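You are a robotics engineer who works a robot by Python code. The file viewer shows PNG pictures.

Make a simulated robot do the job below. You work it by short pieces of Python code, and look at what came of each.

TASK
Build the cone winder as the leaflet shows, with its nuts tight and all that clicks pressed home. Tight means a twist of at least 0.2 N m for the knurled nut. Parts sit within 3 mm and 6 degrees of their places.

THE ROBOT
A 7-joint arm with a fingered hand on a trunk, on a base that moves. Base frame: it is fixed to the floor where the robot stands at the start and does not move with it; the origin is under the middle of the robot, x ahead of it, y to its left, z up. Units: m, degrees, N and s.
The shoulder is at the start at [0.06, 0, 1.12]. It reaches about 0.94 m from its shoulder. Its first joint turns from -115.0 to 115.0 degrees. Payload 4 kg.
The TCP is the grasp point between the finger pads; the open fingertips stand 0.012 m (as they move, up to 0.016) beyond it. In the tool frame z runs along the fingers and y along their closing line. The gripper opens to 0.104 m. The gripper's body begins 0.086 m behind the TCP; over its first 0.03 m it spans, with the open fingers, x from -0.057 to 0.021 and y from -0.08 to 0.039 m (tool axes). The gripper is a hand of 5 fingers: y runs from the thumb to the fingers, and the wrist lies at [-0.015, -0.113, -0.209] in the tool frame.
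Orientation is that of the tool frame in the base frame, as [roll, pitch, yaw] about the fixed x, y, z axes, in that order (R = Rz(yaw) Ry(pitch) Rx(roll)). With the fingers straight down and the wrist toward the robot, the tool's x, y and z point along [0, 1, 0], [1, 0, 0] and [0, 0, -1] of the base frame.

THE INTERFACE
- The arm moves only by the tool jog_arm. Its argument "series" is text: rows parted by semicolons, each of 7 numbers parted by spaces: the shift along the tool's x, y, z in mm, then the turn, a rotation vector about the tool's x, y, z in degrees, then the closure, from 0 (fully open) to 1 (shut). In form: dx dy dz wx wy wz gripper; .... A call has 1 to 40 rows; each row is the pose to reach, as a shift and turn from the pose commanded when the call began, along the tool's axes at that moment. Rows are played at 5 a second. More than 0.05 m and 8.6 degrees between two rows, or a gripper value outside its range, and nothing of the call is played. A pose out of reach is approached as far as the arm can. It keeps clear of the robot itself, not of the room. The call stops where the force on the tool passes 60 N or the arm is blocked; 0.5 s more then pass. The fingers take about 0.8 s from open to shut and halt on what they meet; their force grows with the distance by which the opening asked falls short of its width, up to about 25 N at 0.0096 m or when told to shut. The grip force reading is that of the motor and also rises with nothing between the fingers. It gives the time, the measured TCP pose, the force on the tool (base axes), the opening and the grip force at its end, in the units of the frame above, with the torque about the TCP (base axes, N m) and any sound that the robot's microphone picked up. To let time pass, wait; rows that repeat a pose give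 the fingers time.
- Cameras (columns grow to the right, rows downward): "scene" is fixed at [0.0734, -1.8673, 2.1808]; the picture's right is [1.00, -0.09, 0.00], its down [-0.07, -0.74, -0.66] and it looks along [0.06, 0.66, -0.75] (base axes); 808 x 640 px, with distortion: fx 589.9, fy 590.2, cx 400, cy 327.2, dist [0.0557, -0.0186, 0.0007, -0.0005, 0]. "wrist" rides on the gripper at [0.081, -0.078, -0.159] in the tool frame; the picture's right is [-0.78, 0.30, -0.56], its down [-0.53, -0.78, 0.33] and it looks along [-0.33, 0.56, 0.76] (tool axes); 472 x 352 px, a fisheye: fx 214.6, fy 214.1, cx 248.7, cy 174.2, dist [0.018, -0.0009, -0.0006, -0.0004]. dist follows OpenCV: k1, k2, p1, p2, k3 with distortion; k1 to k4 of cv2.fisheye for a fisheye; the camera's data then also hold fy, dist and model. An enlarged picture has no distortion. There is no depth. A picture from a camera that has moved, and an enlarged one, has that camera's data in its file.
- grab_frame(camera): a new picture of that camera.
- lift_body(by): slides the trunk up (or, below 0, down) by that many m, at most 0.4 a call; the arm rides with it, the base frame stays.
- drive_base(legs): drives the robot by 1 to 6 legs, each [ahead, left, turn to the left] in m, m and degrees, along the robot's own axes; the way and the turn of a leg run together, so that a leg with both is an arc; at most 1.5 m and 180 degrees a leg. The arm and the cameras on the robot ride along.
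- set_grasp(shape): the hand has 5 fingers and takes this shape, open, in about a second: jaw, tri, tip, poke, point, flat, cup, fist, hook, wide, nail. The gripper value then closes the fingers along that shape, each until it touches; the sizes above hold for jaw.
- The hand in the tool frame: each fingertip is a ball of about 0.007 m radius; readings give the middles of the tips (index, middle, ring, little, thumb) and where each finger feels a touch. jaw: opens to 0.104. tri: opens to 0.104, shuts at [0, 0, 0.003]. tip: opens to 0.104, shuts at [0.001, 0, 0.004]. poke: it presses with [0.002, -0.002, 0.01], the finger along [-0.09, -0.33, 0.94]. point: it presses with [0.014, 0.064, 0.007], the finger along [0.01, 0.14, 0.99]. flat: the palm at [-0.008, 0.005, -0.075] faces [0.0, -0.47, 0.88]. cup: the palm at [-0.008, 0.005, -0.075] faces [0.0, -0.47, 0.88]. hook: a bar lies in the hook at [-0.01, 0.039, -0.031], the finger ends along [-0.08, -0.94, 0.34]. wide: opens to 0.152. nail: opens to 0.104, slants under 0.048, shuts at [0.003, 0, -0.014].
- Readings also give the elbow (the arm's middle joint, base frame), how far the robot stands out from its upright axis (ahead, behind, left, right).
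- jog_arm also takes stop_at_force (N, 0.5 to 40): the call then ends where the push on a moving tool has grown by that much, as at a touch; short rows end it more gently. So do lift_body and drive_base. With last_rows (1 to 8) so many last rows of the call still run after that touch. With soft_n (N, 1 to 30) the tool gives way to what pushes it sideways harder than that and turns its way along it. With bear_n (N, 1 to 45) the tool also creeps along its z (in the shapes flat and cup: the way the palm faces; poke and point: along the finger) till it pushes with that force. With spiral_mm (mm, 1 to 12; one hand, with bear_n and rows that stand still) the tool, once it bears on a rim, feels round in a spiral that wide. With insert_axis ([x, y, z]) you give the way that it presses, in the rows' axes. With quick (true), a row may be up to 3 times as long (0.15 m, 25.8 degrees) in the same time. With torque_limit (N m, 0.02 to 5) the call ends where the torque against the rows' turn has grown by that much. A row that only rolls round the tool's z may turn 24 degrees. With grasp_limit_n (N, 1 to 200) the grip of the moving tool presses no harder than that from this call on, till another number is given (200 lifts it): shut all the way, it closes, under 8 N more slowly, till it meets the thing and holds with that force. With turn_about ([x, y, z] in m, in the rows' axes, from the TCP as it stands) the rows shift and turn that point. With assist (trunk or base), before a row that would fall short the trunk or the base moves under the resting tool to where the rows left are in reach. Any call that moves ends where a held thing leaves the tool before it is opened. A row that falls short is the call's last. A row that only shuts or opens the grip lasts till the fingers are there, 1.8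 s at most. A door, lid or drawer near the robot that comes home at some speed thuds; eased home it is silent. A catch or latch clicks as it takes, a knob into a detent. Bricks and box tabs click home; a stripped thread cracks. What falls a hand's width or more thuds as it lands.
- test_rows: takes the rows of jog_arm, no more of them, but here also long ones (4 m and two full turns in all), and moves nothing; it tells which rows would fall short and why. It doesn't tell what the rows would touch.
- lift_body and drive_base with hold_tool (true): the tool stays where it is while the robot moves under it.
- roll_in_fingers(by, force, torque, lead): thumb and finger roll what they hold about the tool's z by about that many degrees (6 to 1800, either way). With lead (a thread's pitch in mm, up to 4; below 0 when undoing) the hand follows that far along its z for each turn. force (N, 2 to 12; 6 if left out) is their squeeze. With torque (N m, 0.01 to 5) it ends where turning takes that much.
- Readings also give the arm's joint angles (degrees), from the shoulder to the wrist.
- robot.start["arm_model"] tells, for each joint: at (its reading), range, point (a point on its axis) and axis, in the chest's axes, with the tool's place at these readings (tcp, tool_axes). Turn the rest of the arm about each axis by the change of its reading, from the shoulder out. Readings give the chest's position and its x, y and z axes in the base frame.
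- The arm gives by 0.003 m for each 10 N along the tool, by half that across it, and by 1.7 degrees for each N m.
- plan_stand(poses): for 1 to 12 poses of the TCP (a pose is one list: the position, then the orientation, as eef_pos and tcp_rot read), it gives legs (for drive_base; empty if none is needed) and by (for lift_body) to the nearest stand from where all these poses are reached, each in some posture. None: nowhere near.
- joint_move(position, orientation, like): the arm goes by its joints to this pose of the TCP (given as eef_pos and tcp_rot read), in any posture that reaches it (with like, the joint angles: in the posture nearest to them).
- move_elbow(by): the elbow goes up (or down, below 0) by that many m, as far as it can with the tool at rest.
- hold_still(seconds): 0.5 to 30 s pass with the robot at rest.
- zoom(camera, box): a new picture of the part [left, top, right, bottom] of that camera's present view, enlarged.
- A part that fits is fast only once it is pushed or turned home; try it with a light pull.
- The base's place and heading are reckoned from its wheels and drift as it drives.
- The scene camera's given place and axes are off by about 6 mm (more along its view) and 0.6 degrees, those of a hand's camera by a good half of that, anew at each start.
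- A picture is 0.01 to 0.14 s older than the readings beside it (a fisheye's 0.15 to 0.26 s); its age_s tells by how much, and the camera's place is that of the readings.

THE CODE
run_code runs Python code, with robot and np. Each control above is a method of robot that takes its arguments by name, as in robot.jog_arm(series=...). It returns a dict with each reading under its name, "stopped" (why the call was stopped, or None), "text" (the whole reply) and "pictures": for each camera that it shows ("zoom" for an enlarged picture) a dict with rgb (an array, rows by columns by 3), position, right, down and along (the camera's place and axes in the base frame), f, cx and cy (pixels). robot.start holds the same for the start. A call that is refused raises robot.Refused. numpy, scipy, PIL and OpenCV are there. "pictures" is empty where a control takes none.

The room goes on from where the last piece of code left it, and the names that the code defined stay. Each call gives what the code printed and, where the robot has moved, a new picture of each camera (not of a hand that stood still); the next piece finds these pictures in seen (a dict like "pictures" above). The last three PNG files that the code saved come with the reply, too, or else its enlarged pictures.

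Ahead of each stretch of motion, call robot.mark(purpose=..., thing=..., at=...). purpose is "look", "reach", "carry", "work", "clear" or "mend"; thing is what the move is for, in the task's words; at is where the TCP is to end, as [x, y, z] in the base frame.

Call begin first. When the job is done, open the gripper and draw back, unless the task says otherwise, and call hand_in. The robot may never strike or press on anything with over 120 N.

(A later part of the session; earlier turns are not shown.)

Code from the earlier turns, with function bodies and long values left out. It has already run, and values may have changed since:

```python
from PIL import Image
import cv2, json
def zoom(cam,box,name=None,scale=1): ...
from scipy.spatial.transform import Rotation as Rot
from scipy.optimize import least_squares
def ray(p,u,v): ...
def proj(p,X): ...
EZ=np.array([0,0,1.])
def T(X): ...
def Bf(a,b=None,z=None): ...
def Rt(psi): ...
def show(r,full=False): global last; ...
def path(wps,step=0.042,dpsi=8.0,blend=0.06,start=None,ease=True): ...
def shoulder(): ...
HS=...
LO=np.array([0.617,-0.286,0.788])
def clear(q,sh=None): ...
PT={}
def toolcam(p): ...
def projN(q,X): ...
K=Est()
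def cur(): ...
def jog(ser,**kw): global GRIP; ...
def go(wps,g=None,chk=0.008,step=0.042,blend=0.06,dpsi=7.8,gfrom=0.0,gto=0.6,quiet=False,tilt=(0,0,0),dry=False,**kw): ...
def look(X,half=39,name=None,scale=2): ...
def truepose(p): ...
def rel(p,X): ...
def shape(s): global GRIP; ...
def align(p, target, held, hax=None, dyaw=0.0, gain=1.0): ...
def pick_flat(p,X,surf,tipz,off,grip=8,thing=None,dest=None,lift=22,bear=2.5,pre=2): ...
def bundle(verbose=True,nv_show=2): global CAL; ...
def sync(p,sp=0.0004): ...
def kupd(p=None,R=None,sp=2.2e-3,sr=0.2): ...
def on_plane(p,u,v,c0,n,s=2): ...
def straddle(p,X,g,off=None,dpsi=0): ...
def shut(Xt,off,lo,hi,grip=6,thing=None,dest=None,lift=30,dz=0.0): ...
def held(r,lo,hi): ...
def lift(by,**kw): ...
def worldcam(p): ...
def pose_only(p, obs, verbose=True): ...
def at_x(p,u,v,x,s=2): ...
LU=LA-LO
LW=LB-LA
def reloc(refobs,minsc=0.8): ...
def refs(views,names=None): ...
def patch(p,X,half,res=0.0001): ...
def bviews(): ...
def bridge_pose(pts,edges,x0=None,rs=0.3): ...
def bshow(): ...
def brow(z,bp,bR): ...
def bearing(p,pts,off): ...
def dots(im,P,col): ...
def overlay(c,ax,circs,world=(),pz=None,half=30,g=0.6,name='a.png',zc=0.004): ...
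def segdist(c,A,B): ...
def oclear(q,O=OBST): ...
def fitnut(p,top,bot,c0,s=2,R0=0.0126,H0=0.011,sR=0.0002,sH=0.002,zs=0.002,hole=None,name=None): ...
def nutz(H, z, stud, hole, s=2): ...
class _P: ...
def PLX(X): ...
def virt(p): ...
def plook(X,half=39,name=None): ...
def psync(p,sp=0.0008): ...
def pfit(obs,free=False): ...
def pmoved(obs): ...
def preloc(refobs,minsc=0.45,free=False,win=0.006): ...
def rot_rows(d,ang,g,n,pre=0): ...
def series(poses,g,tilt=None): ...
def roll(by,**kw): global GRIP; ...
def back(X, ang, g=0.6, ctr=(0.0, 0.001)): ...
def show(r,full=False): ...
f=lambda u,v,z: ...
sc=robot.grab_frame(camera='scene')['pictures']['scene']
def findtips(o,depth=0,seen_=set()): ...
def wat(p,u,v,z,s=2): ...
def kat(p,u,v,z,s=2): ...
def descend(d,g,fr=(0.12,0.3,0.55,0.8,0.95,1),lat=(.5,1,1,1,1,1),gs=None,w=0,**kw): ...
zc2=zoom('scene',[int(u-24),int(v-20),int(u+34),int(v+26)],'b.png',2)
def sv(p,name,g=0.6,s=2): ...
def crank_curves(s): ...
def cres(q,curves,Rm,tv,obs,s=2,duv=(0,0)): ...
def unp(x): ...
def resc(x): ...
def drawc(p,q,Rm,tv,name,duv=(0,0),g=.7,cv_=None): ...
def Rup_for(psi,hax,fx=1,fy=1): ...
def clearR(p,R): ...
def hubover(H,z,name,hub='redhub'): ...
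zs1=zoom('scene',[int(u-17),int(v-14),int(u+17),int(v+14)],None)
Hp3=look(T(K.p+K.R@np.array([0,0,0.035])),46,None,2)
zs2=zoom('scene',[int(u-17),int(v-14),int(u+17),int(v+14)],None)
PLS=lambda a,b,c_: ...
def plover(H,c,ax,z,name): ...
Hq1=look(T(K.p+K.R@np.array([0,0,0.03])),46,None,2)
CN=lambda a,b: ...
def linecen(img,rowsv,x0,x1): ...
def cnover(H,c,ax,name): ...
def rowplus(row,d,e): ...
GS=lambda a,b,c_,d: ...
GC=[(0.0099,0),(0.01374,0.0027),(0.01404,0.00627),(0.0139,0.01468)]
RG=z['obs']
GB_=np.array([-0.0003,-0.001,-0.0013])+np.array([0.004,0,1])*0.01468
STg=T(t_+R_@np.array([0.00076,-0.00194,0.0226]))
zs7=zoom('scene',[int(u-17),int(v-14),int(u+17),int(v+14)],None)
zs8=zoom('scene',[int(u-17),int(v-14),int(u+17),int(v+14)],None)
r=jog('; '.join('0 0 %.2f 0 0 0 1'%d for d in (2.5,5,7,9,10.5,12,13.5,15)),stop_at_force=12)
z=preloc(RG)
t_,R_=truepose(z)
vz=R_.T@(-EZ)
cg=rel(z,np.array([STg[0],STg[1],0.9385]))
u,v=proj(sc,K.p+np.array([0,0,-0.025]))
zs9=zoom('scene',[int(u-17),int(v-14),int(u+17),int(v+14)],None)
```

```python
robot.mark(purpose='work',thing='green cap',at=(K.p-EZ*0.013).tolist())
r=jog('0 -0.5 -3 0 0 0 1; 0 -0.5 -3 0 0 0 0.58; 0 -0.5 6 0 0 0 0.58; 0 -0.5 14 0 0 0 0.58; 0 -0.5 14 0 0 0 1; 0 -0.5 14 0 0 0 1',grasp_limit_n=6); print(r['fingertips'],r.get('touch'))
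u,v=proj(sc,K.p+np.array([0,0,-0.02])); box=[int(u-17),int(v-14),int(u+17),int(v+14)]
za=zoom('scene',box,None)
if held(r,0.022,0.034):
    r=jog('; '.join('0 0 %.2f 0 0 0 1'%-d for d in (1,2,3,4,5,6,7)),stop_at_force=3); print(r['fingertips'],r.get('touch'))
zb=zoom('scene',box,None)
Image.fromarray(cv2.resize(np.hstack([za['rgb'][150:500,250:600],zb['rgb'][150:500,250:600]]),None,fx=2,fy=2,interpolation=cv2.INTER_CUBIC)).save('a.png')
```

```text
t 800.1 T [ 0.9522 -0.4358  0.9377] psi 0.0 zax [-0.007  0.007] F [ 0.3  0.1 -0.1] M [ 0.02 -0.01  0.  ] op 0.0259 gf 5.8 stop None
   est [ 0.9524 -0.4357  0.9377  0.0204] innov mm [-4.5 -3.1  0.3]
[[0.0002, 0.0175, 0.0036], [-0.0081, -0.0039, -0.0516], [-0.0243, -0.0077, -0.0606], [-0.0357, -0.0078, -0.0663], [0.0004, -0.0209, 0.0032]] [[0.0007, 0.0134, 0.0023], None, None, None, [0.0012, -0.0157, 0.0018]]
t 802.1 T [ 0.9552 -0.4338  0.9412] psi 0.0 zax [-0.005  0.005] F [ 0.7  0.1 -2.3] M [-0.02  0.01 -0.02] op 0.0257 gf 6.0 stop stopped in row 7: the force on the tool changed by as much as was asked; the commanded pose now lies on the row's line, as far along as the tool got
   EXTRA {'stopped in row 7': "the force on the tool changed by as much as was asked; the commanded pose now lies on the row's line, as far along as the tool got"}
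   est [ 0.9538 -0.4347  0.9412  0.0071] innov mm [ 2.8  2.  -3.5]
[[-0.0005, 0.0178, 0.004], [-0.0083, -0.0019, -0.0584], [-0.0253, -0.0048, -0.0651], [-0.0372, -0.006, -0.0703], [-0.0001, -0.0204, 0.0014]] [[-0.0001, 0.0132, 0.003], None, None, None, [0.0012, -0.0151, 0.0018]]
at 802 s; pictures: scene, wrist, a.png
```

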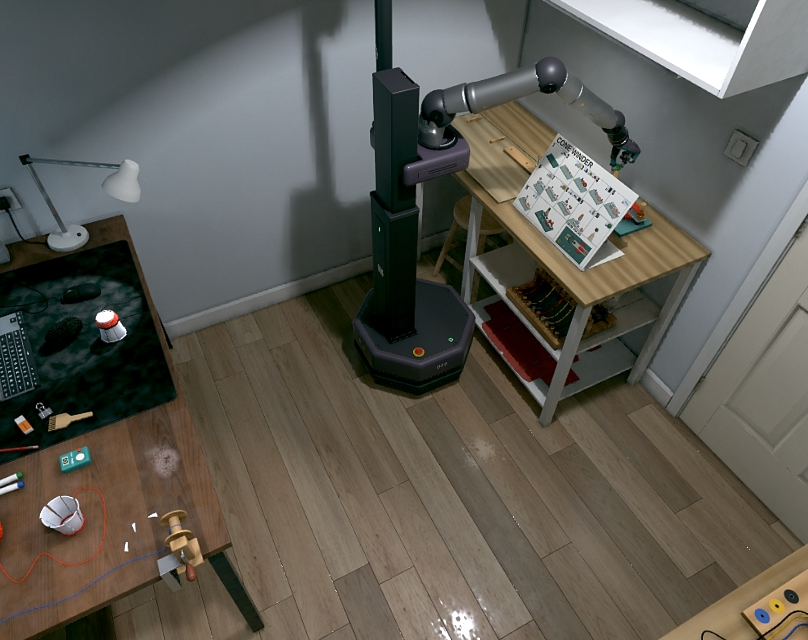

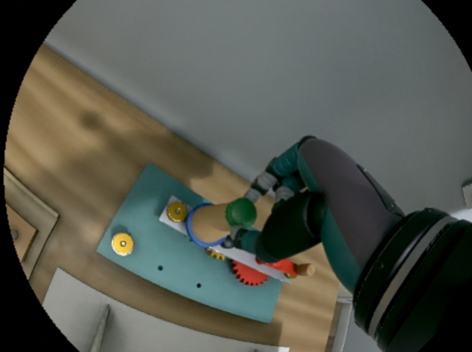

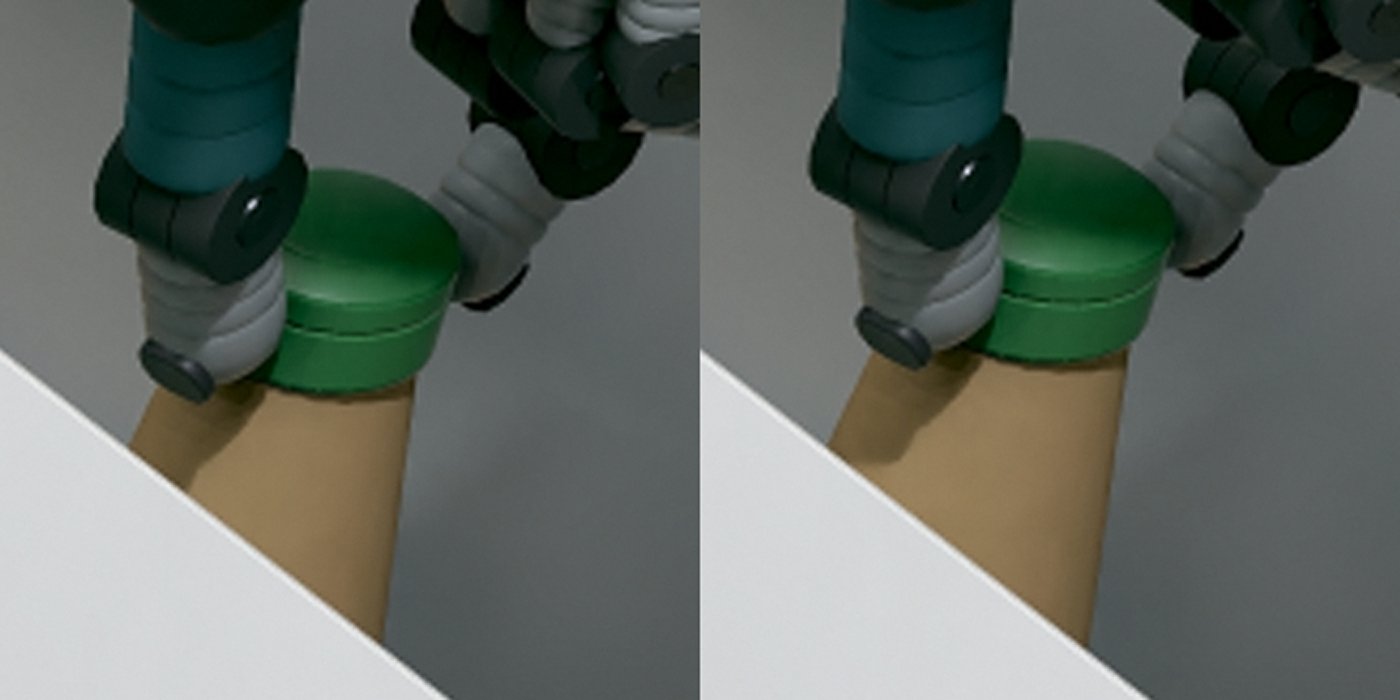

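```python
u,v=proj(sc,Bf((0.70,-0.5,0.92))); 
x0,y0=int(u-85),int(v-70); k=170/1616
def lz(px,py,h,name):
    cu,cv=x0+px*k,y0+py*140/1282
    zz=zoom('scene',[int(cu-h),int(cv-h*0.8),int(cu+h),int(cv+h*0.8)],None); return zz
z1=lz(790,1070,17,None); sv(z1,'a.png',0.9)
z2=lz(520,760,17,None); sv(z2,'b.png',0.9)
print(z1['f'])
```

```text
9330.9
at 802 s; pictures: a.png, b.png
```

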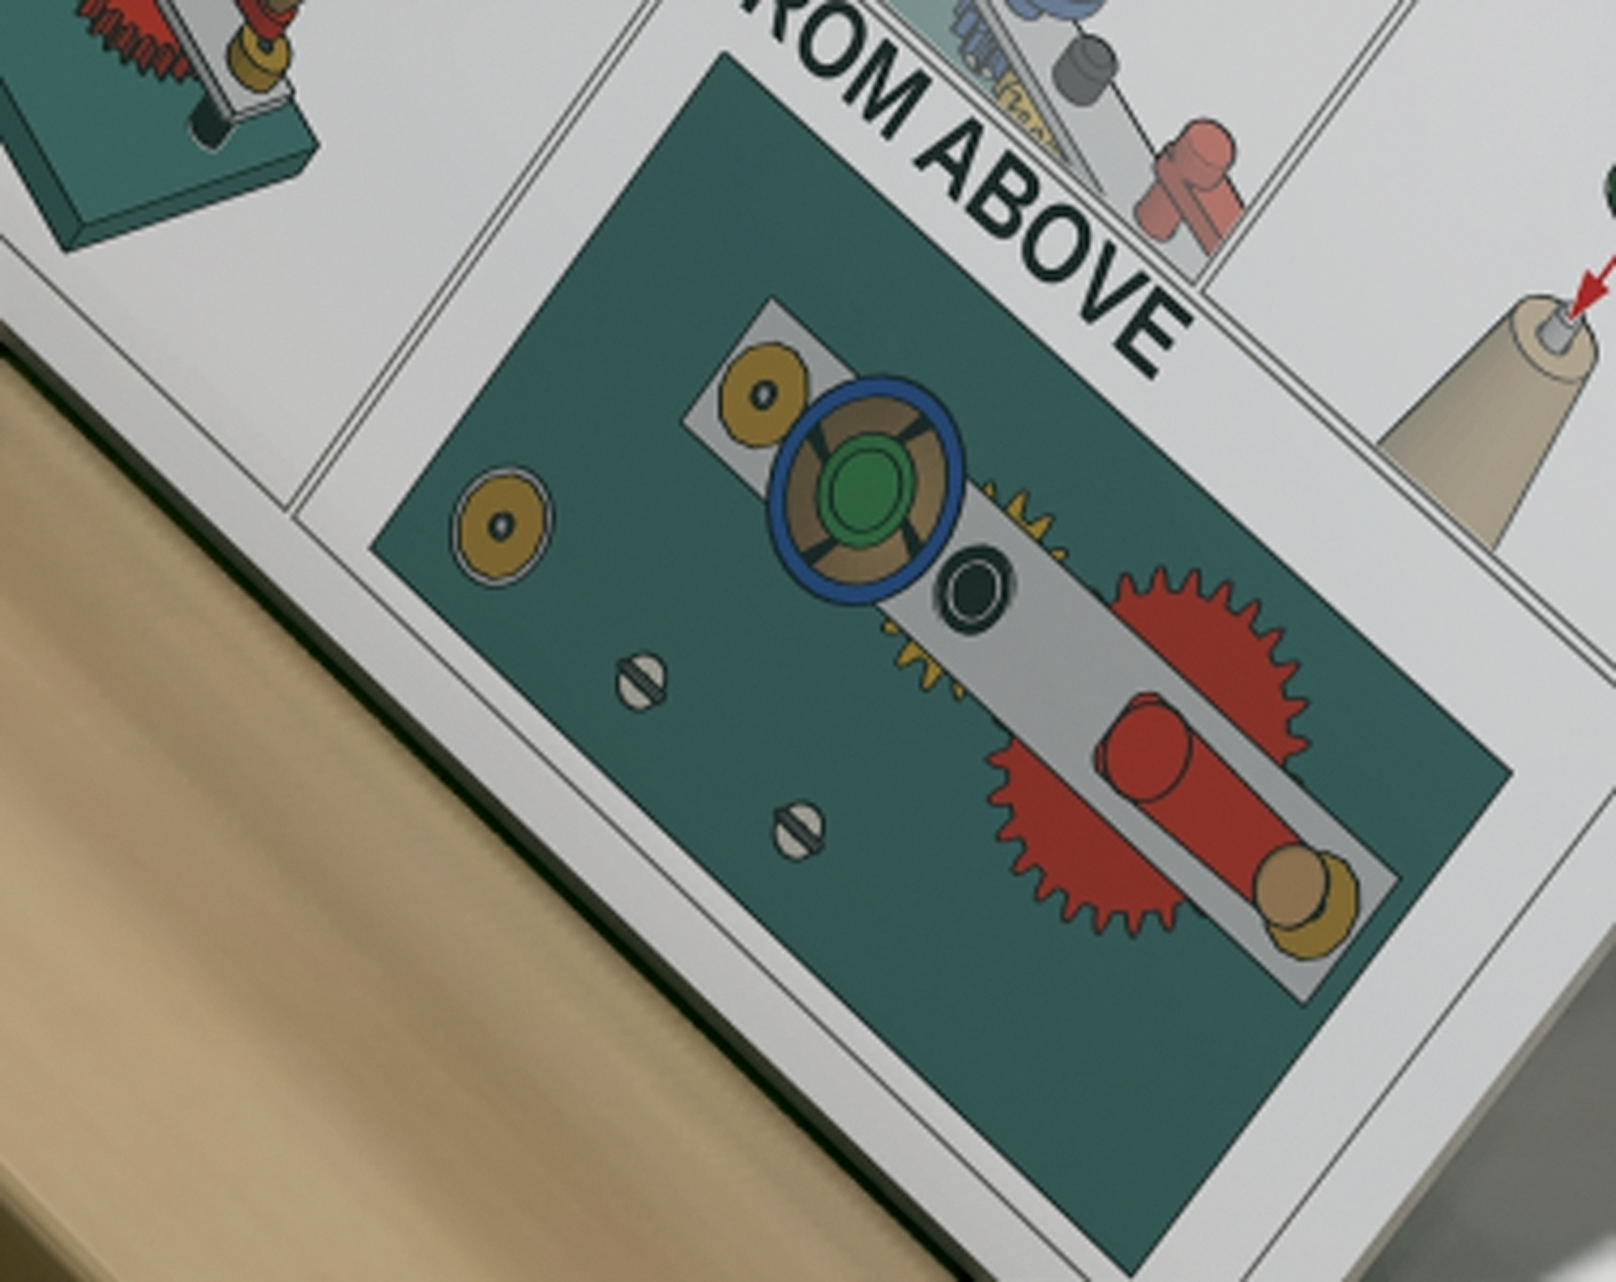

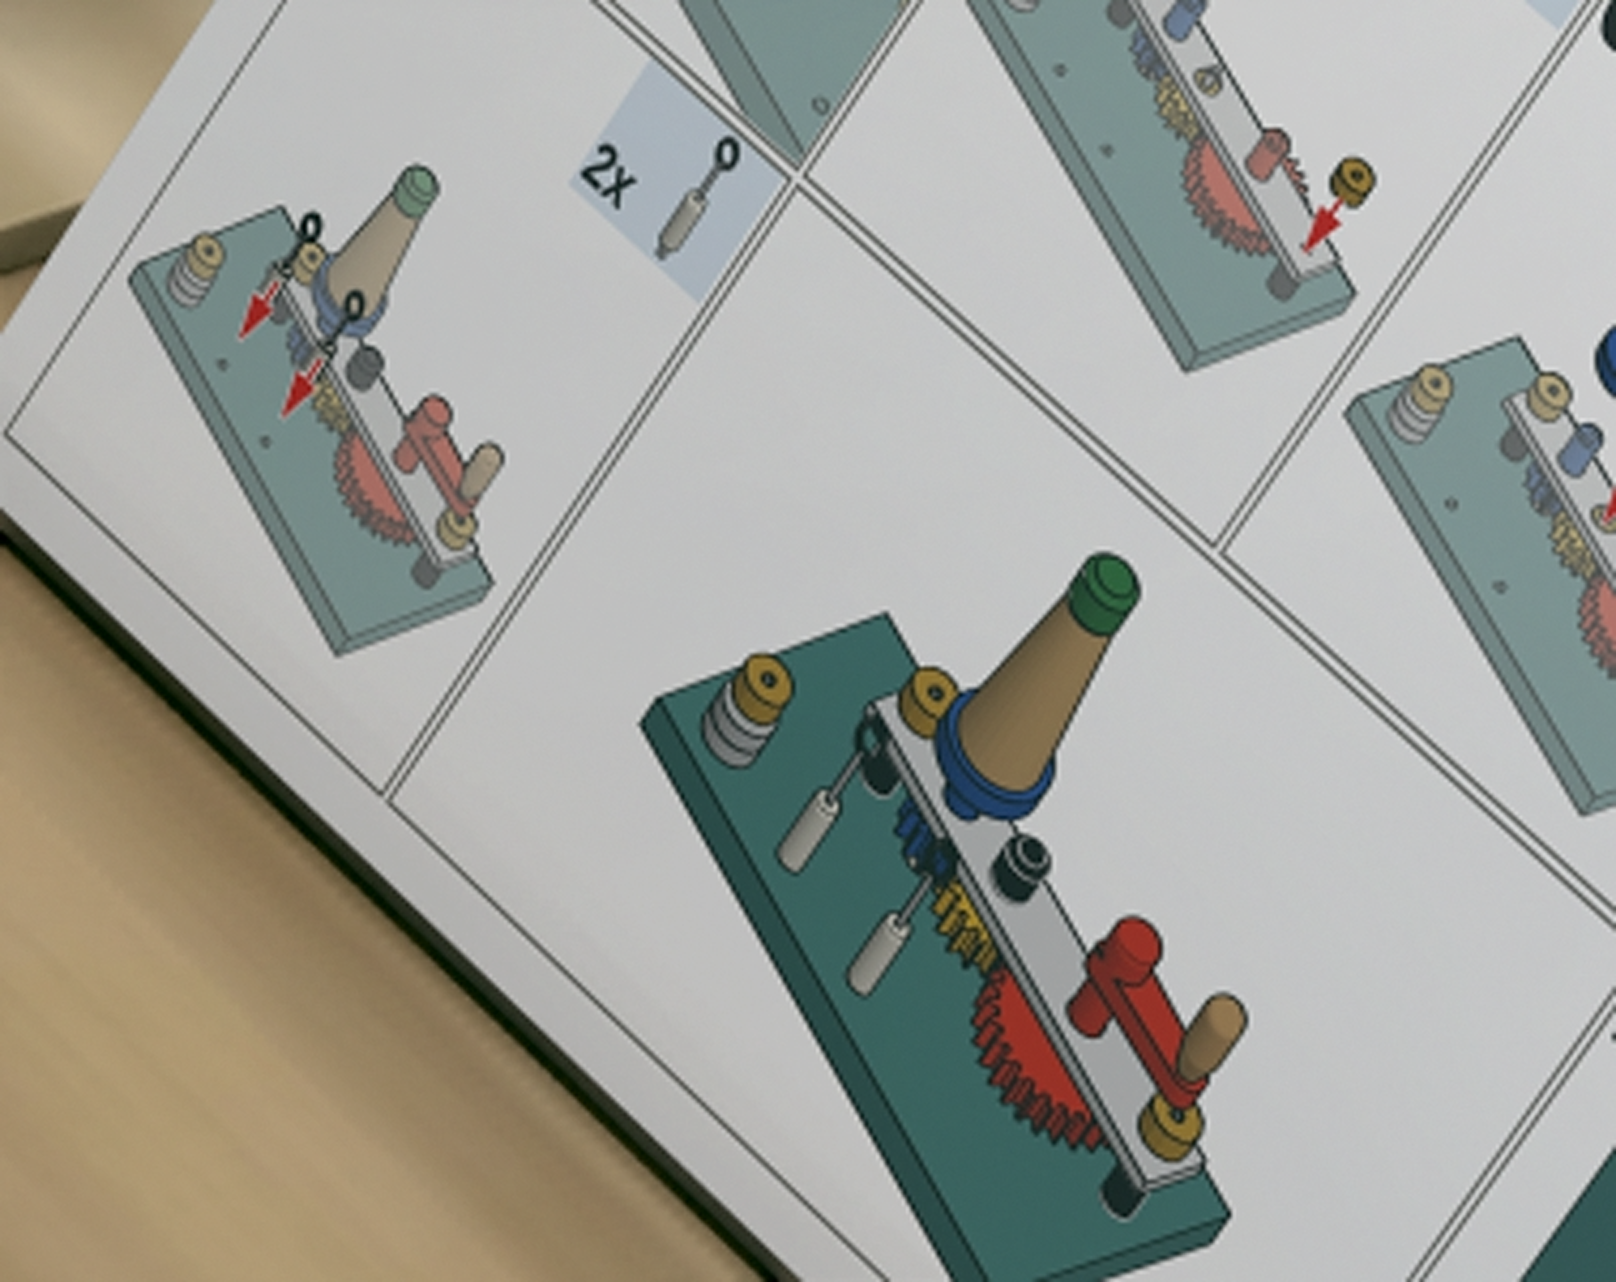

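```python
def backp(zp,pos,uv,xt,off):
    R=Rt(0); p=Bf(pos); o,d=ray(zp,(uv[0]-off[0])/2,(uv[1]-off[1])/2); o=R.T@(o-p); d=R.T@d; return np.round((o+d*(xt-o[0])/d[0])*1000,1)
def offz(zp,pos,ft,uv): return np.array(uv)-projN(zp,Bf(pos)+Rt(0)@np.array(ft))*2
# tip shape, 8 mm
pos=(0.8109,-0.1018,0.9212); off=offz(zs2,pos,[-0.0004,-0.0118,0.0032],(797,522)); print(off)
for n,uv,xt in [('thumb IP face',(805,395),-0.010),('thumb MCP',(722,160),0.0),('index DIP face',(992,372),-0.007),('little DIP face',(1087,258),-0.046),('little PIP face',(1233,310),-0.053),('little tip',(1097,112),-0.036),('mid DIP (far edge)',(895,215),0.0)]:
    print(n,backp(zs2,pos,uv,xt,off))
pos=(0.8108,-0.1013,0.8795); off=offz(zs1,pos,[0.001,-0.0202,0.0022],(720,655)); print(off)
for n,uv,xt in [('thumb IP face',(718,550),-0.010),('thumb MCP',(657,305),0.0),('index DIP face',(1055,493),-0.007),('little DIP face',(1075,435),-0.046),('little PIP face',(1230,452),-0.053),('little tip',(1053,298),-0.036)]:
    print(n,backp(zs1,pos,uv,xt,off))
pos=(0.8094,0.0152,0.8613); off=offz(zc2,pos,[0.0007,-0.0169,0.0028],(598,570)); print(off)
for n,uv,xt in [('thumb IP face',(597,478),-0.010),('thumb MCP',(530,272),0.0),('mid DIP face',(918,492),-0.019),('little DIP face',(852,338),-0.046),('little PIP face',(972,392),-0.053)]:
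    print(n,backp(zc2,pos,uv,xt,off))
# wrist view for the index, from the spindle pinch
q_=toolcam(Hp3)
for n,uv,xt in [('index DIP face',(708,177),0.011),('index PIP face',(855,18),0.014),('thumb IP face',(632,518),0.010)]:
    o,d=ray(q_,uv[0]/2,uv[1]/2); print(n,np.round((o+d*(xt-o[0])/d[0])*1000,1))
q_=toolcam(Hq1)
for n,uv,xt in [('mid curled DIP face',(878,290),-0.001),('thumb IP face',(518,770),0.010)]:
    o,d=ray(q_,uv[0]/2,uv[1]/2); print(n,np.round((o+d*(xt-o[0])/d[0])*1000,1))
```

```text
[ 9.38   37.3192]
thumb IP face [-10.  -22.3 -22.1]
thumb MCP [  0.  -33.5 -51.9]
index DIP face [ -7.    9.6 -15.3]
little DIP face [-46.  -12.7 -56.9]
little PIP face [-53.    5.8 -48.7]
little tip [-36.   -6.8 -69.7]
mid DIP (far edge) [  0.   -4.6 -36.9]
[17.4537 28.9359]
thumb IP face [-10.  -32.7 -22.1]
thumb MCP [ -0.  -40.9 -53.1]
index DIP face [ -7.   22.8 -13.3]
little DIP face [-46.   -9.9 -51.3]
little PIP face [-53.    9.3 -47.5]
little tip [-36.   -8.8 -64.5]
[ 8.2565 19.4247]
thumb IP face [-10.  -28.1 -20.8]
thumb MCP [  0.  -38.1 -51.4]
mid DIP face [-19.   24.8  -9.2]
little DIP face [-46.  -14.2 -58.3]
little PIP face [-53.    3.6 -48.7]
index DIP face [ 11.   12.6 -11.1]
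index PIP face [ 14.   20.  -34.3]
thumb IP face [ 10.  -23.  -17.5]
mid curled DIP face [ -1.    2.6 -32.1]
thumb IP face [ 10.  -43.  -19.3]
at 802 s; pictures: none, as the robot has not moved
```

```python
sh=shoulder(); print(sh,LO,LU,LW)
H1=PLX(PT['h1']); H2_=PLX(PT['h2']); print(H1,H2_)
CONE=(np.array([0.954,-0.432,0.85]),np.array([0.954,-0.432,0.926]))
def conecl(q):
    R=Rt(q[3]); return [round(segdist(T(Bf(q[:3])+R@np.array(c)),*CONE)-r-0.015,3) for c,r in HS]
for Hh in (H1,H2_):
    for ps in (-85,-95,-105):
        q=(Hh[0],Hh[1],0.826,ps)
        print(ps,[np.round(clear(q,sh+[0,0,dz])[[0,4]],3) for dz in (0,0.05,0.1)],conecl(q))
q=cur()
for Hh in (H1,H2_):
  for ps in (-95,-105):
    P=path([(q[0],q[1],0.99,0),(0.90,-0.30,0.99,-60),(Hh[0],Hh[1],0.95,ps),(Hh[0],Hh[1],0.826,ps)])
    print(ps,robot.test_rows(series=series(P,0.7))['text'][:150])
for ps in (-95,-105):
    P=path([(q[0],q[1],0.99,0),(0.90,-0.25,0.99,-60),(0.811,-0.166,0.95,ps),(0.811,-0.166,0.83,ps)])
    print(ps,robot.test_rows(series=series(P,0.7))['text'][:150], np.round(clear(P[-1]),3), np.round(clear((0.811,-0.216,0.83,ps)),3))
print(robot.start['arm_model']['joints'] if 'joints' in robot.start['arm_model'] else robot.start['arm_model'])
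```

```text
[ 0.3042 -0.2195  1.2165] [ 0.617 -0.286  0.788] [0.157 0.    0.256] [ 0.002 -0.422  0.   ]
[ 0.8824 -0.4116  0.7941] [ 0.8818 -0.4738  0.7942]
-85 [array([0.02 , 0.111]), array([0.022, 0.094]), array([0.022, 0.073])] [np.float64(0.042), np.float64(0.057), np.float64(0.027), np.float64(0.056), np.float64(0.044), np.float64(0.08), np.float64(0.139), np.float64(0.078)]
-95 [array([0.03 , 0.093]), array([0.032, 0.076]), array([0.033, 0.056])] [np.float64(0.042), np.float64(0.061), np.float64(0.03), np.float64(0.051), np.float64(0.041), np.float64(0.073), np.float64(0.132), np.float64(0.067)]
-105 [array([0.039, 0.074]), array([0.041, 0.058]), array([0.04 , 0.038])] [np.float64(0.042), np.float64(0.065), np.float64(0.033), np.float64(0.045), np.float64(0.037), np.float64(0.067), np.float64(0.124), np.float64(0.056)]
-85 [array([0.018, 0.1  ]), array([0.02 , 0.083]), array([0.02 , 0.062])] [np.float64(0.051), np.float64(0.081), np.float64(0.048), np.float64(0.036), np.float64(0.033), np.float64(0.051), np.float64(0.105), np.float64(0.03)]
-95 [array([0.028, 0.082]), array([0.029, 0.066]), array([0.029, 0.046])] [np.float64(0.051), np.float64(0.082), np.float64(0.049), np.float64(0.029), np.float64(0.028), np.float64(0.041), np.float64(0.095), np.float64(0.024)]
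-105 [array([0.035, 0.064]), array([0.037, 0.048]), array([0.035, 0.028])] [np.float64(0.051), np.float64(0.083), np.float64(0.05), np.float64(0.022), np.float64(0.022), np.float64(0.032), np.float64(0.085), np.float64(0.023)]
-95 every row is in reach
fingertips at the last pose, as now bent (base frame): [[0.977, -0.076, 0.822], [0.964, -0.059, 0.885], [0.947, -0.061, 0.891], 
-105 every row is in reach
fingertips at the last pose, as now bent (base frame): [[0.974, -0.077, 0.822], [0.964, -0.058, 0.885], [0.947, -0.057, 0.891], 
-95 every row is in reach
fingertips at the last pose, as now bent (base frame): [[1.0, -0.134, 0.822], [0.986, -0.118, 0.885], [0.969, -0.119, 0.891], [0
-105 every row is in reach
fingertips at the last pose, as now bent (base frame): [[0.997, -0.135, 0.822], [0.986, -0.116, 0.885], [0.969, -0.115, 0.891], 
-95 every row is in reach
fingertips at the last pose, as now bent (base frame): [[0.821, 0.126, 0.826], [0.807, 0.143, 0.889], [0.79, 0.141, 0.895], [0.7 [0.091 0.154 0.395 0.111 0.141] [0.06  0.154 0.445 0.102 0.154]
-105 every row is in reach
fingertips at the last pose, as now bent (base frame): [[0.817, 0.125, 0.826], [0.807, 0.144, 0.889], [0.79, 0.145, 0.895], [0.7 [0.092 0.143 0.396 0.111 0.123] [0.059 0.143 0.446 0.103 0.136]
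{'at': [16.75, 12.74, -9.08, 104.71, 32.55, 32.41, -48.06], 'range': [[-112.0, 112.0], [-18.0, 155.0], [-147.0, 147.0], [2.0, 152.0], [-164.0, 164.0], [-115.0, 115.0], [-172.0, 172.0]], 'point': [[0.0589, -0.0002, -0.0998], [0.0588, -0.0003, 0.0002], [0.0809, -0.007, 0.1026], [0.1324, -0.0226, 0.3416], [0.2214, -0.0672, 0.2904], [0.4106, -0.1621, 0.1815], [0.4528, -0.162, 0.1256]], 'axis': [[0.0011, 0.0002, -1.0], [0.2882, 0.9576, 0.0005], [0.2101, -0.0638, 0.9756], [0.4321, 0.9012, -0.0342], [0.7948, -0.3985, -0.4576], [0.5935, 0.6678, 0.4492], [0.6032, 0.0006, -0.7976]], 'slides': [False, False, False, False, False, False, False], 'tcp': [0.5244, -0.1469, -0.0276], 'tool_axes': [[0.0002, 1.0, 0.0008], [1.0, -0.0002, 0.0017], [0.0017, 0.0008, -1.0]]}
at 802 s; pictures: scene, wrist
```

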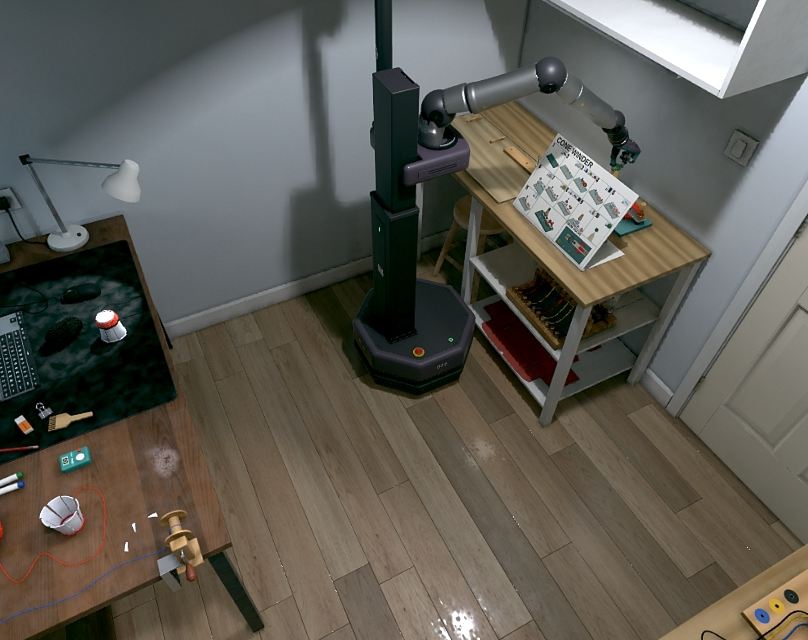

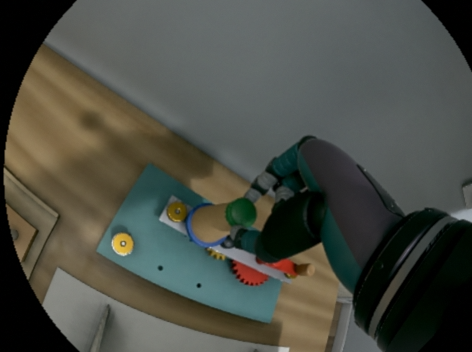

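```python
q=cur(); robot.mark(purpose='clear',thing='green cap',at=Bf(q[0],q[1],q[2]+0.05).tolist())
r=jog('0 0 2.5 0 0 0 1; 0 0 4.5 0 0 0 1; 0 0 4.5 0 0 0 0.58')
E1=PT['eye1']+np.array([-0.001,0,0]); PE=-97
robot.mark(purpose='reach',thing='eyelet',at=Bf(E1[0],E1[1],0.83).tolist())
q=cur(); wps=[(q[0],q[1],0.99,0),(0.90,-0.27,0.985,-55),(E1[0],E1[1],0.95,PE),(E1[0],E1[1],0.897,PE)]
r=go(wps,g=0.58,blend=0.04)
r=shape('tri')
He1=look((E1[0],E1[1]-0.015,0.84),50,None,2); sv(He1,'a.png',0.7)
u,v=proj(sc,K.p+np.array([0,0,-0.01]))
zs10=zoom('scene',[int(u-22),int(v-18),int(u+22),int(v+18)],None); sv(zs10,'b.png',0.7)
```

```text
t 803.9 T [ 0.9536 -0.4328  0.9359] psi 0.0 zax [-0.005  0.005] F [ 0.  -0.5 -0.1] M [0. 0. 0.] op 0.0437 gf 0.0 stop None
   est [ 0.9537 -0.4341  0.9363  0.0047] innov mm [-0.2  1.9 -0.8]
rows 16 min leaf/back/left/cup/reach [0.037 0.061 0.395 0.064 0.113] [11  0 14  6  0]
t 808.1 T [ 0.8119 -0.1631  0.8955] psi -97.0 zax [-0.002 -0.003] F [0.2 0.1 0.2] M [0. 0. 0.] op 0.0437 gf 0.1 stop None
   est [  0.8116  -0.1648   0.8964 -96.9978] innov mm [ 0.4  2.4 -1.5]
   q [-46.8, 75.1, -47.9, 77.4, 16.5, 57.8, 107.1] elbow [0.5344 0.027  1.3062] ideal [ 0.5997 -0.1198  1.3762] armclear 0.206
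t 809.0 T [ 0.8131 -0.1649  0.8947] psi -97.0 zax [-0.002 -0.003] F [0.2 0.9 0.1] M [-0.01 -0.01 -0.01] op 0.0948 gf 0.1 stop None
[[0.0087, 0.0566, 0.0033], [-0.0087, 0.0521, 0.0031], [-0.0251, -0.007, -0.0555], [-0.0367, -0.0083, -0.0614], [0.0, -0.059, 0.0025]]
at 809 s; pictures: scene, wrist, a.png, b.png
```

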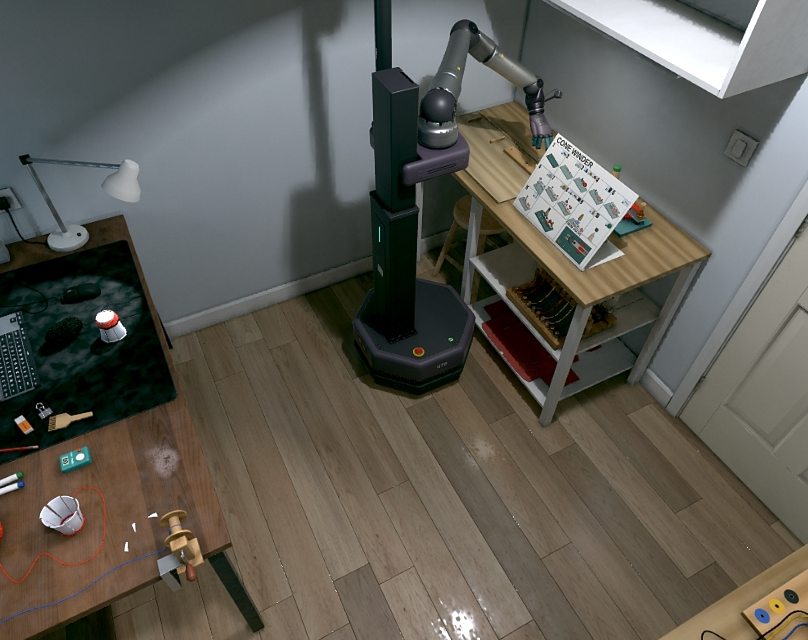

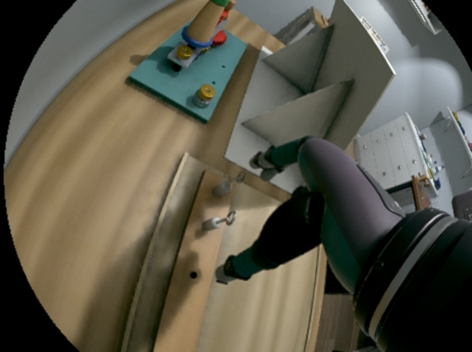

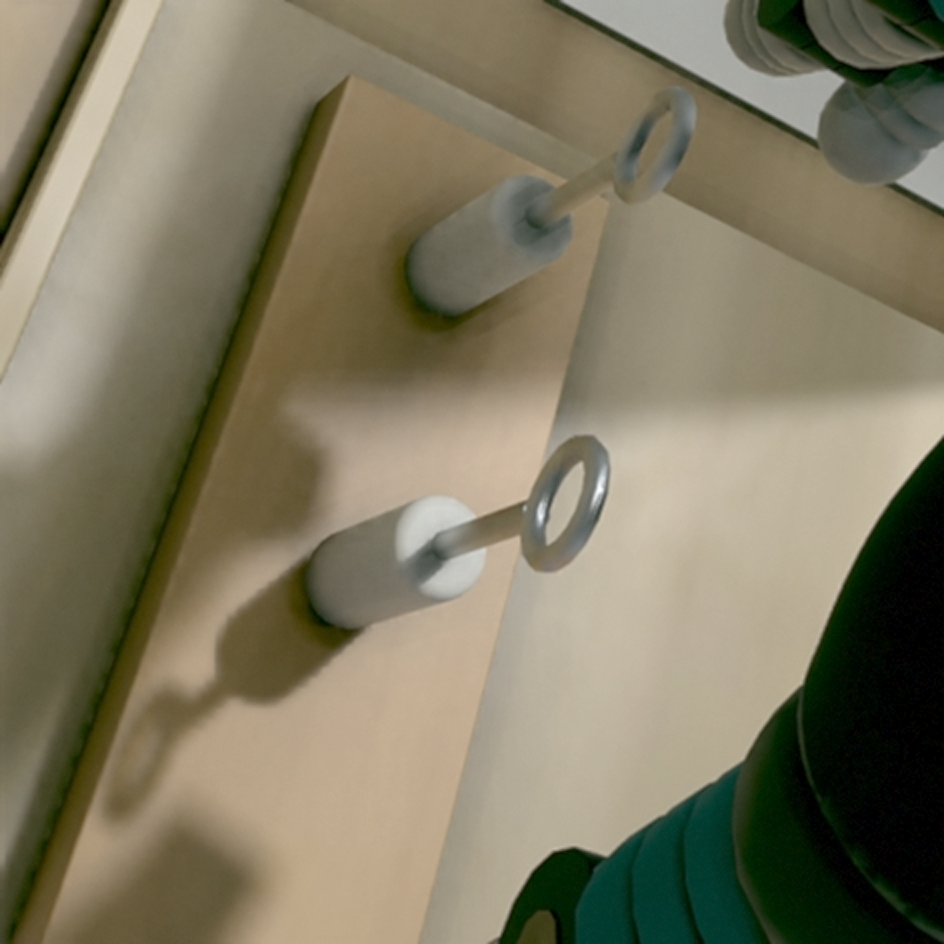

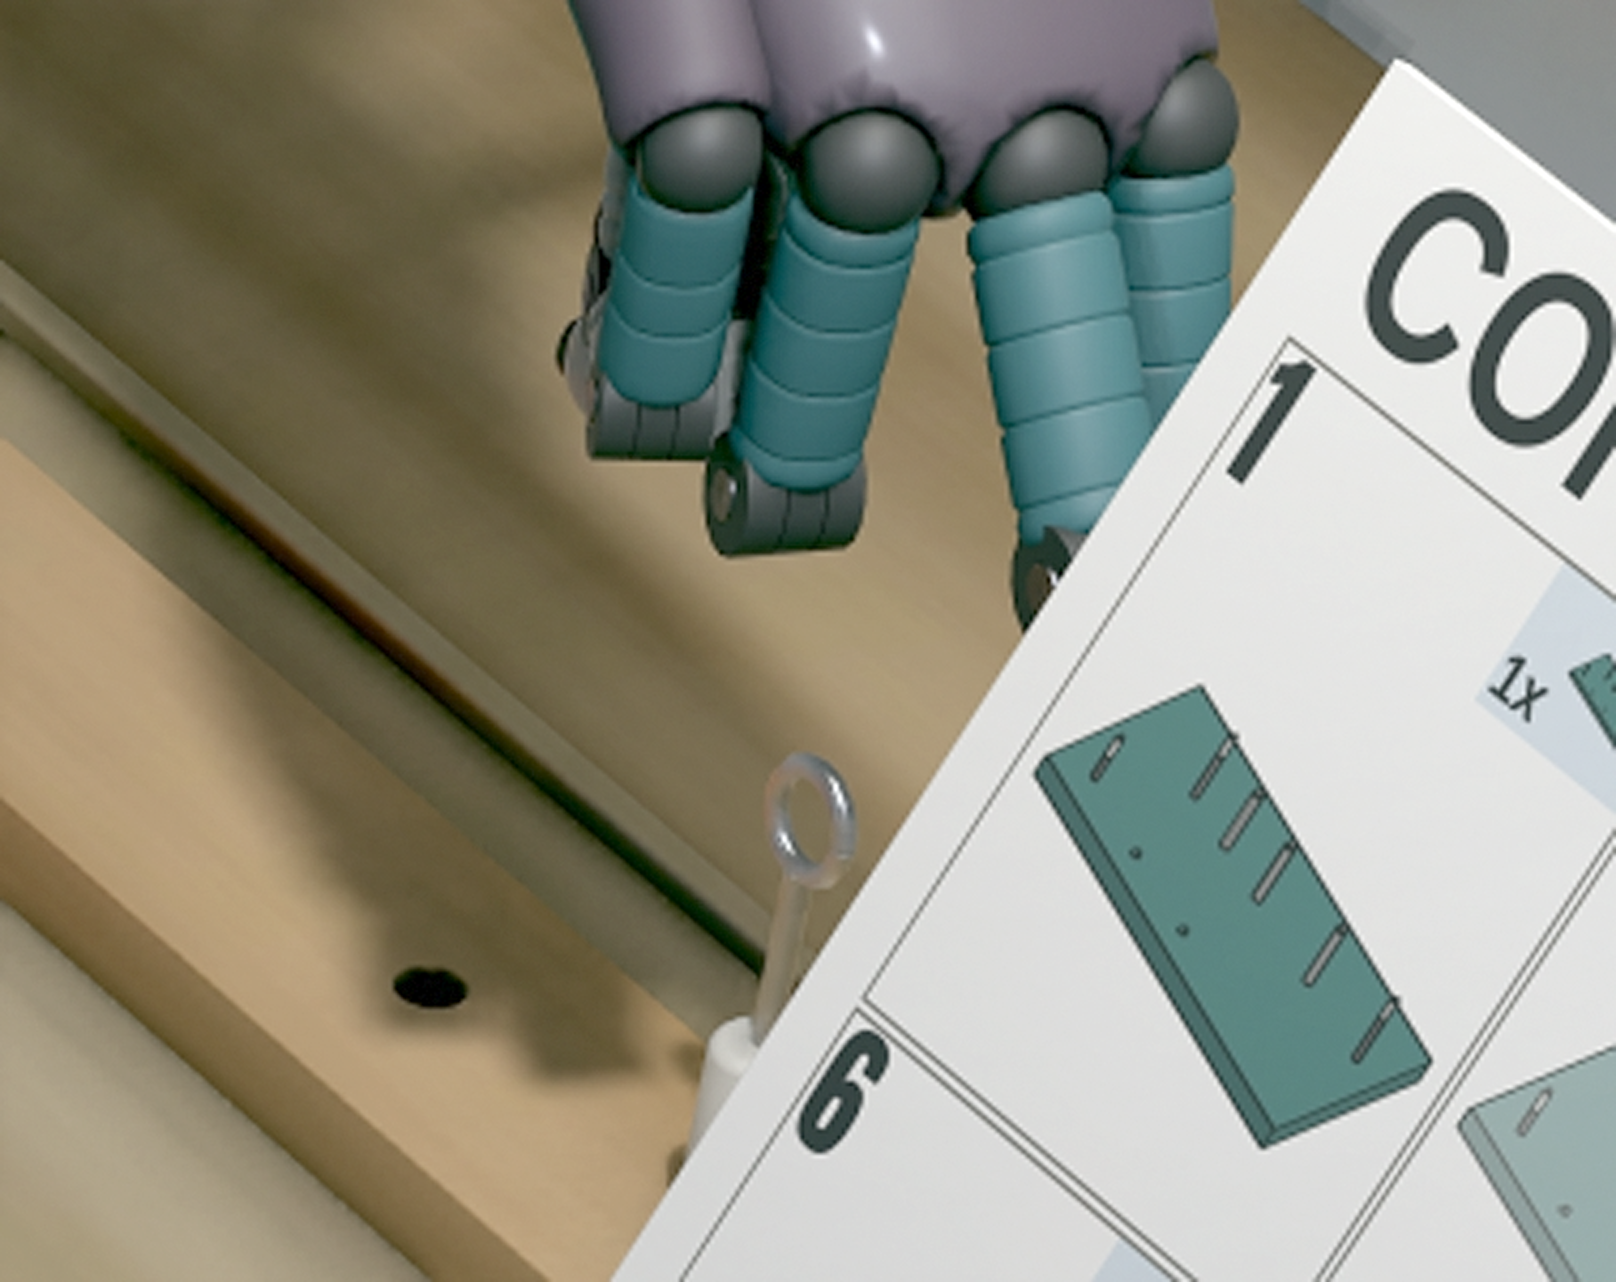

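```python
He2=look((E1[0],E1[1],0.838),22,None,2); sv(He2,'a.png',0.7)
He3=look((E1[0],E1[1]-0.05,0.838),22,None,2); sv(He3,'b.png',0.7)
Hv=look(PLX(PT['bluehub'])+np.array([-0.03,0,0.01]),50,None,2); sv(Hv,'c.png',0.7)
```

```text
at 809 s; pictures: a.png, b.png, c.png
```

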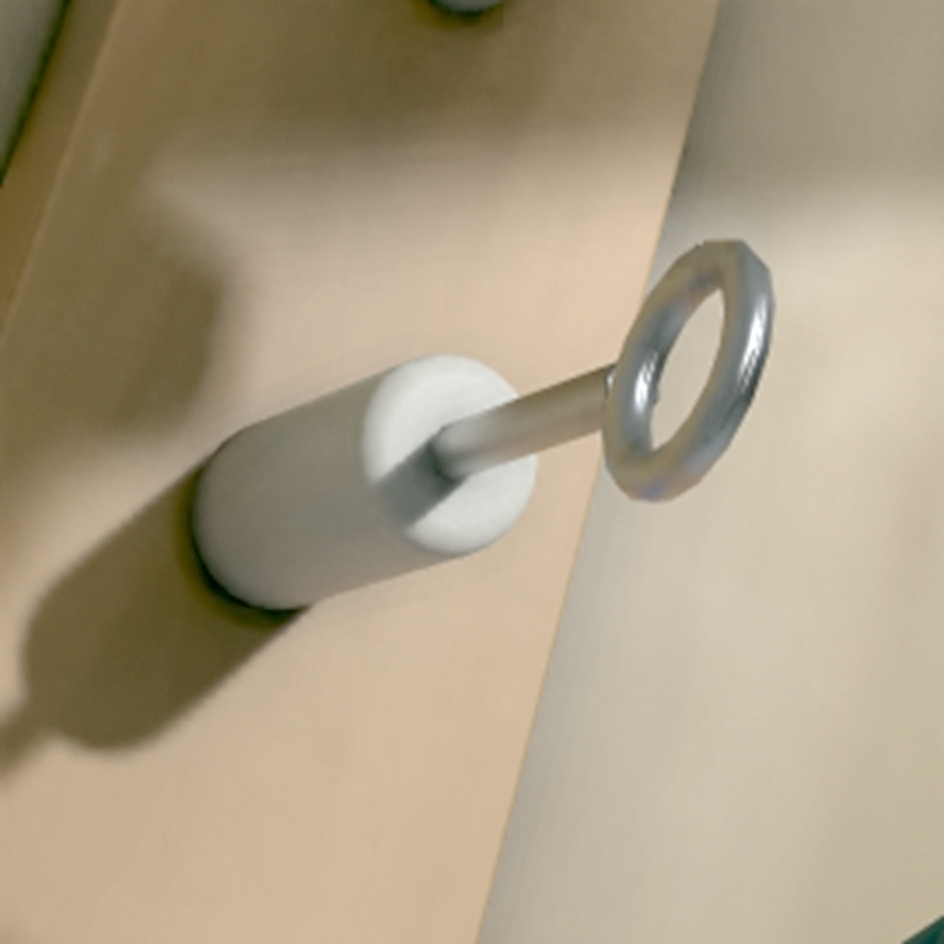

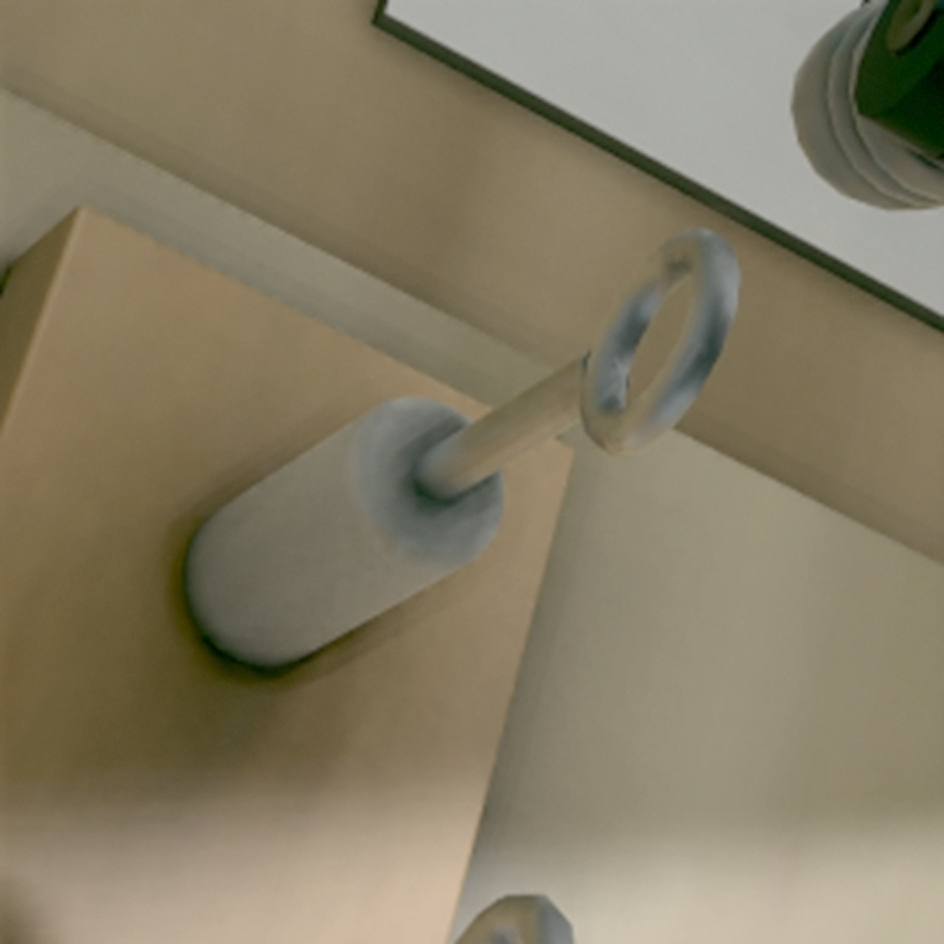

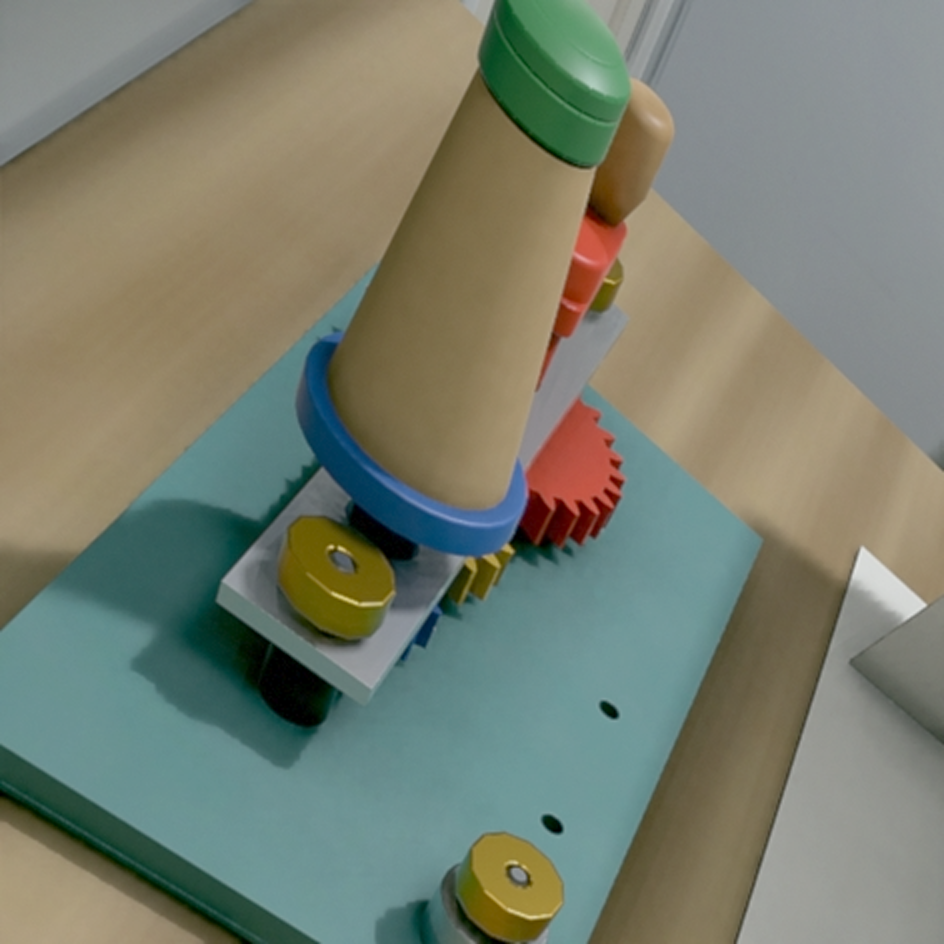

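```python
def eye_curves(s):
    Rb,Hb,Hr,Rr=s; t=np.linspace(0,2*np.pi,240,endpoint=False); cc=lambda r_,z_: np.c_[r_*np.cos(t),r_*np.sin(t),np.full(len(t),z_)]
    return dict(T=cc(Rb-0.1,0.8),B=cc(Rb-0.1,Hb-0.6),R=np.c_[0*t,Rr*np.cos(t),-Hr+Rr*np.sin(t)],P=cc(3,Hb+10))
def tube(q,cv_,Rm,tv,outer,inner,rt,s=2):
    C3=cv_['R']/1000@Rm.T+tv; C=projN(q,C3); rp=rt/1000*q['f']/((C3-q['position'])@q['along']); o=[]
    for P in list(outer)+list(inner):
        P=(np.array(P,float)+.5)/s-.5; d=np.linalg.norm(C-P,axis=1)-rp; o.append(d.min())
    return o
e1=dict(T=[(445,355),(490,369),(520,400),(537,470),(522,520),(490,546),(455,556),(410,545),(378,500),(362,445),(372,395),(400,365)],B=[(194,515),(204,470),(232,437),(202,560),(235,596),(275,609)])
e1o=[(725,239),(755,252),(773,290),(771,345),(750,410),(715,465),(680,494),(650,501),(622,488),(604,450),(604,410),(622,345),(655,285),(690,250)]
e1i=[(720,289),(723,320),(713,370),(690,415),(655,449),(650,430),(660,380),(680,330),(700,302)]
e2=dict(T=[(410,397),(450,407),(502,490),(498,530),(475,557),(445,568),(400,552),(367,515),(354,465),(365,420)],B=[(184,580),(192,545),(215,515),(192,622),(222,655),(265,668)])
e2o=[(700,229),(727,241),(740,275),(731,330),(705,385),(670,430),(635,451),(610,451),(588,432),(582,400),(598,345),(630,290),(665,245)]
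e2i=[(691,274),(694,295),(682,335),(660,375),(628,404),(628,375),(645,330),(670,292)]
v_=K.R.T@(-EZ); Rv=Rot.from_rotvec([-v_[1],v_[0],0]).as_matrix(); zr=(Hr_:=K.p[2])-0.7985; print(cur())
def rese(x):
    s=x[:4]; rt=x[4]; cv2_=eye_curves(s); o=[]
    for (H,e,eo,ei,k) in ((He2,e1,e1o,e1i,5),(He3,e2,e2o,e2i,11)):
        q=toolcam(H); tv=x[k:k+3]/1000; Rm=Rv@Rot.from_rotvec(x[k+3:k+6],degrees=True).as_matrix()
        o+=cres(q,cv2_,Rm,tv,e)+tube(q,cv2_,Rm,tv,eo,ei,rt)+[(v_@(tv+Rm@np.array([0,0,s[1]/1000]))-zr)/0.0002,x[k+3]/0.05,x[k+4]/0.05]
    return np.array(o)
x0=np.r_[7.5,32,32,7.5,1.8,0,0,65,0,0,-7,6,50,65,0,0,-7]
so=least_squares(rese,x0,loss='soft_l1'); x=so.x; print(np.round(x,2),np.sqrt(np.mean(so.fun**2)))
ES=x[:4].copy(); ERT=x[4]; ecv=eye_curves(ES)
for (H,k,nm) in ((He2,5,'a.png'),(He3,11,'b.png')):
    Rm=Rv@Rot.from_rotvec(x[k+3:k+6],degrees=True).as_matrix(); drawc(H,toolcam(H),Rm,x[k:k+3]/1000,nm,cv_=ecv); print(T(K.p+K.R@x[k:k+3]/1000),T(K.R@Rm[:,1]))
EX=x.copy()
print(kat(He1,350,76,0.7985),kat(He1,608,200,0.7985),kat(He1,420,940,0.7985),kat(He1,45,940,0.7985))
```

```text
[  0.8122  -0.1649   0.8962 -96.9617]
[ 6.95 31.33 32.72  7.01  1.49 -1.39  1.03 66.37  0.02 -0.02 -8.03  5.12 51.27 66.59  0.02 -0.01 -7.22] 0.9273370477130276
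[ 0.8105 -0.1661  0.8298] [ 0.0186 -0.9998 -0.0003]
[ 0.8109 -0.2168  0.8298] [ 0.0045 -1.     -0.0004]
[ 0.8361 -0.2417  0.7985] [ 0.7862 -0.2429  0.7985] [ 0.7845 -0.1232  0.7985] [ 0.8345 -0.1109  0.7985]
at 809 s; pictures: a.png, b.png
```

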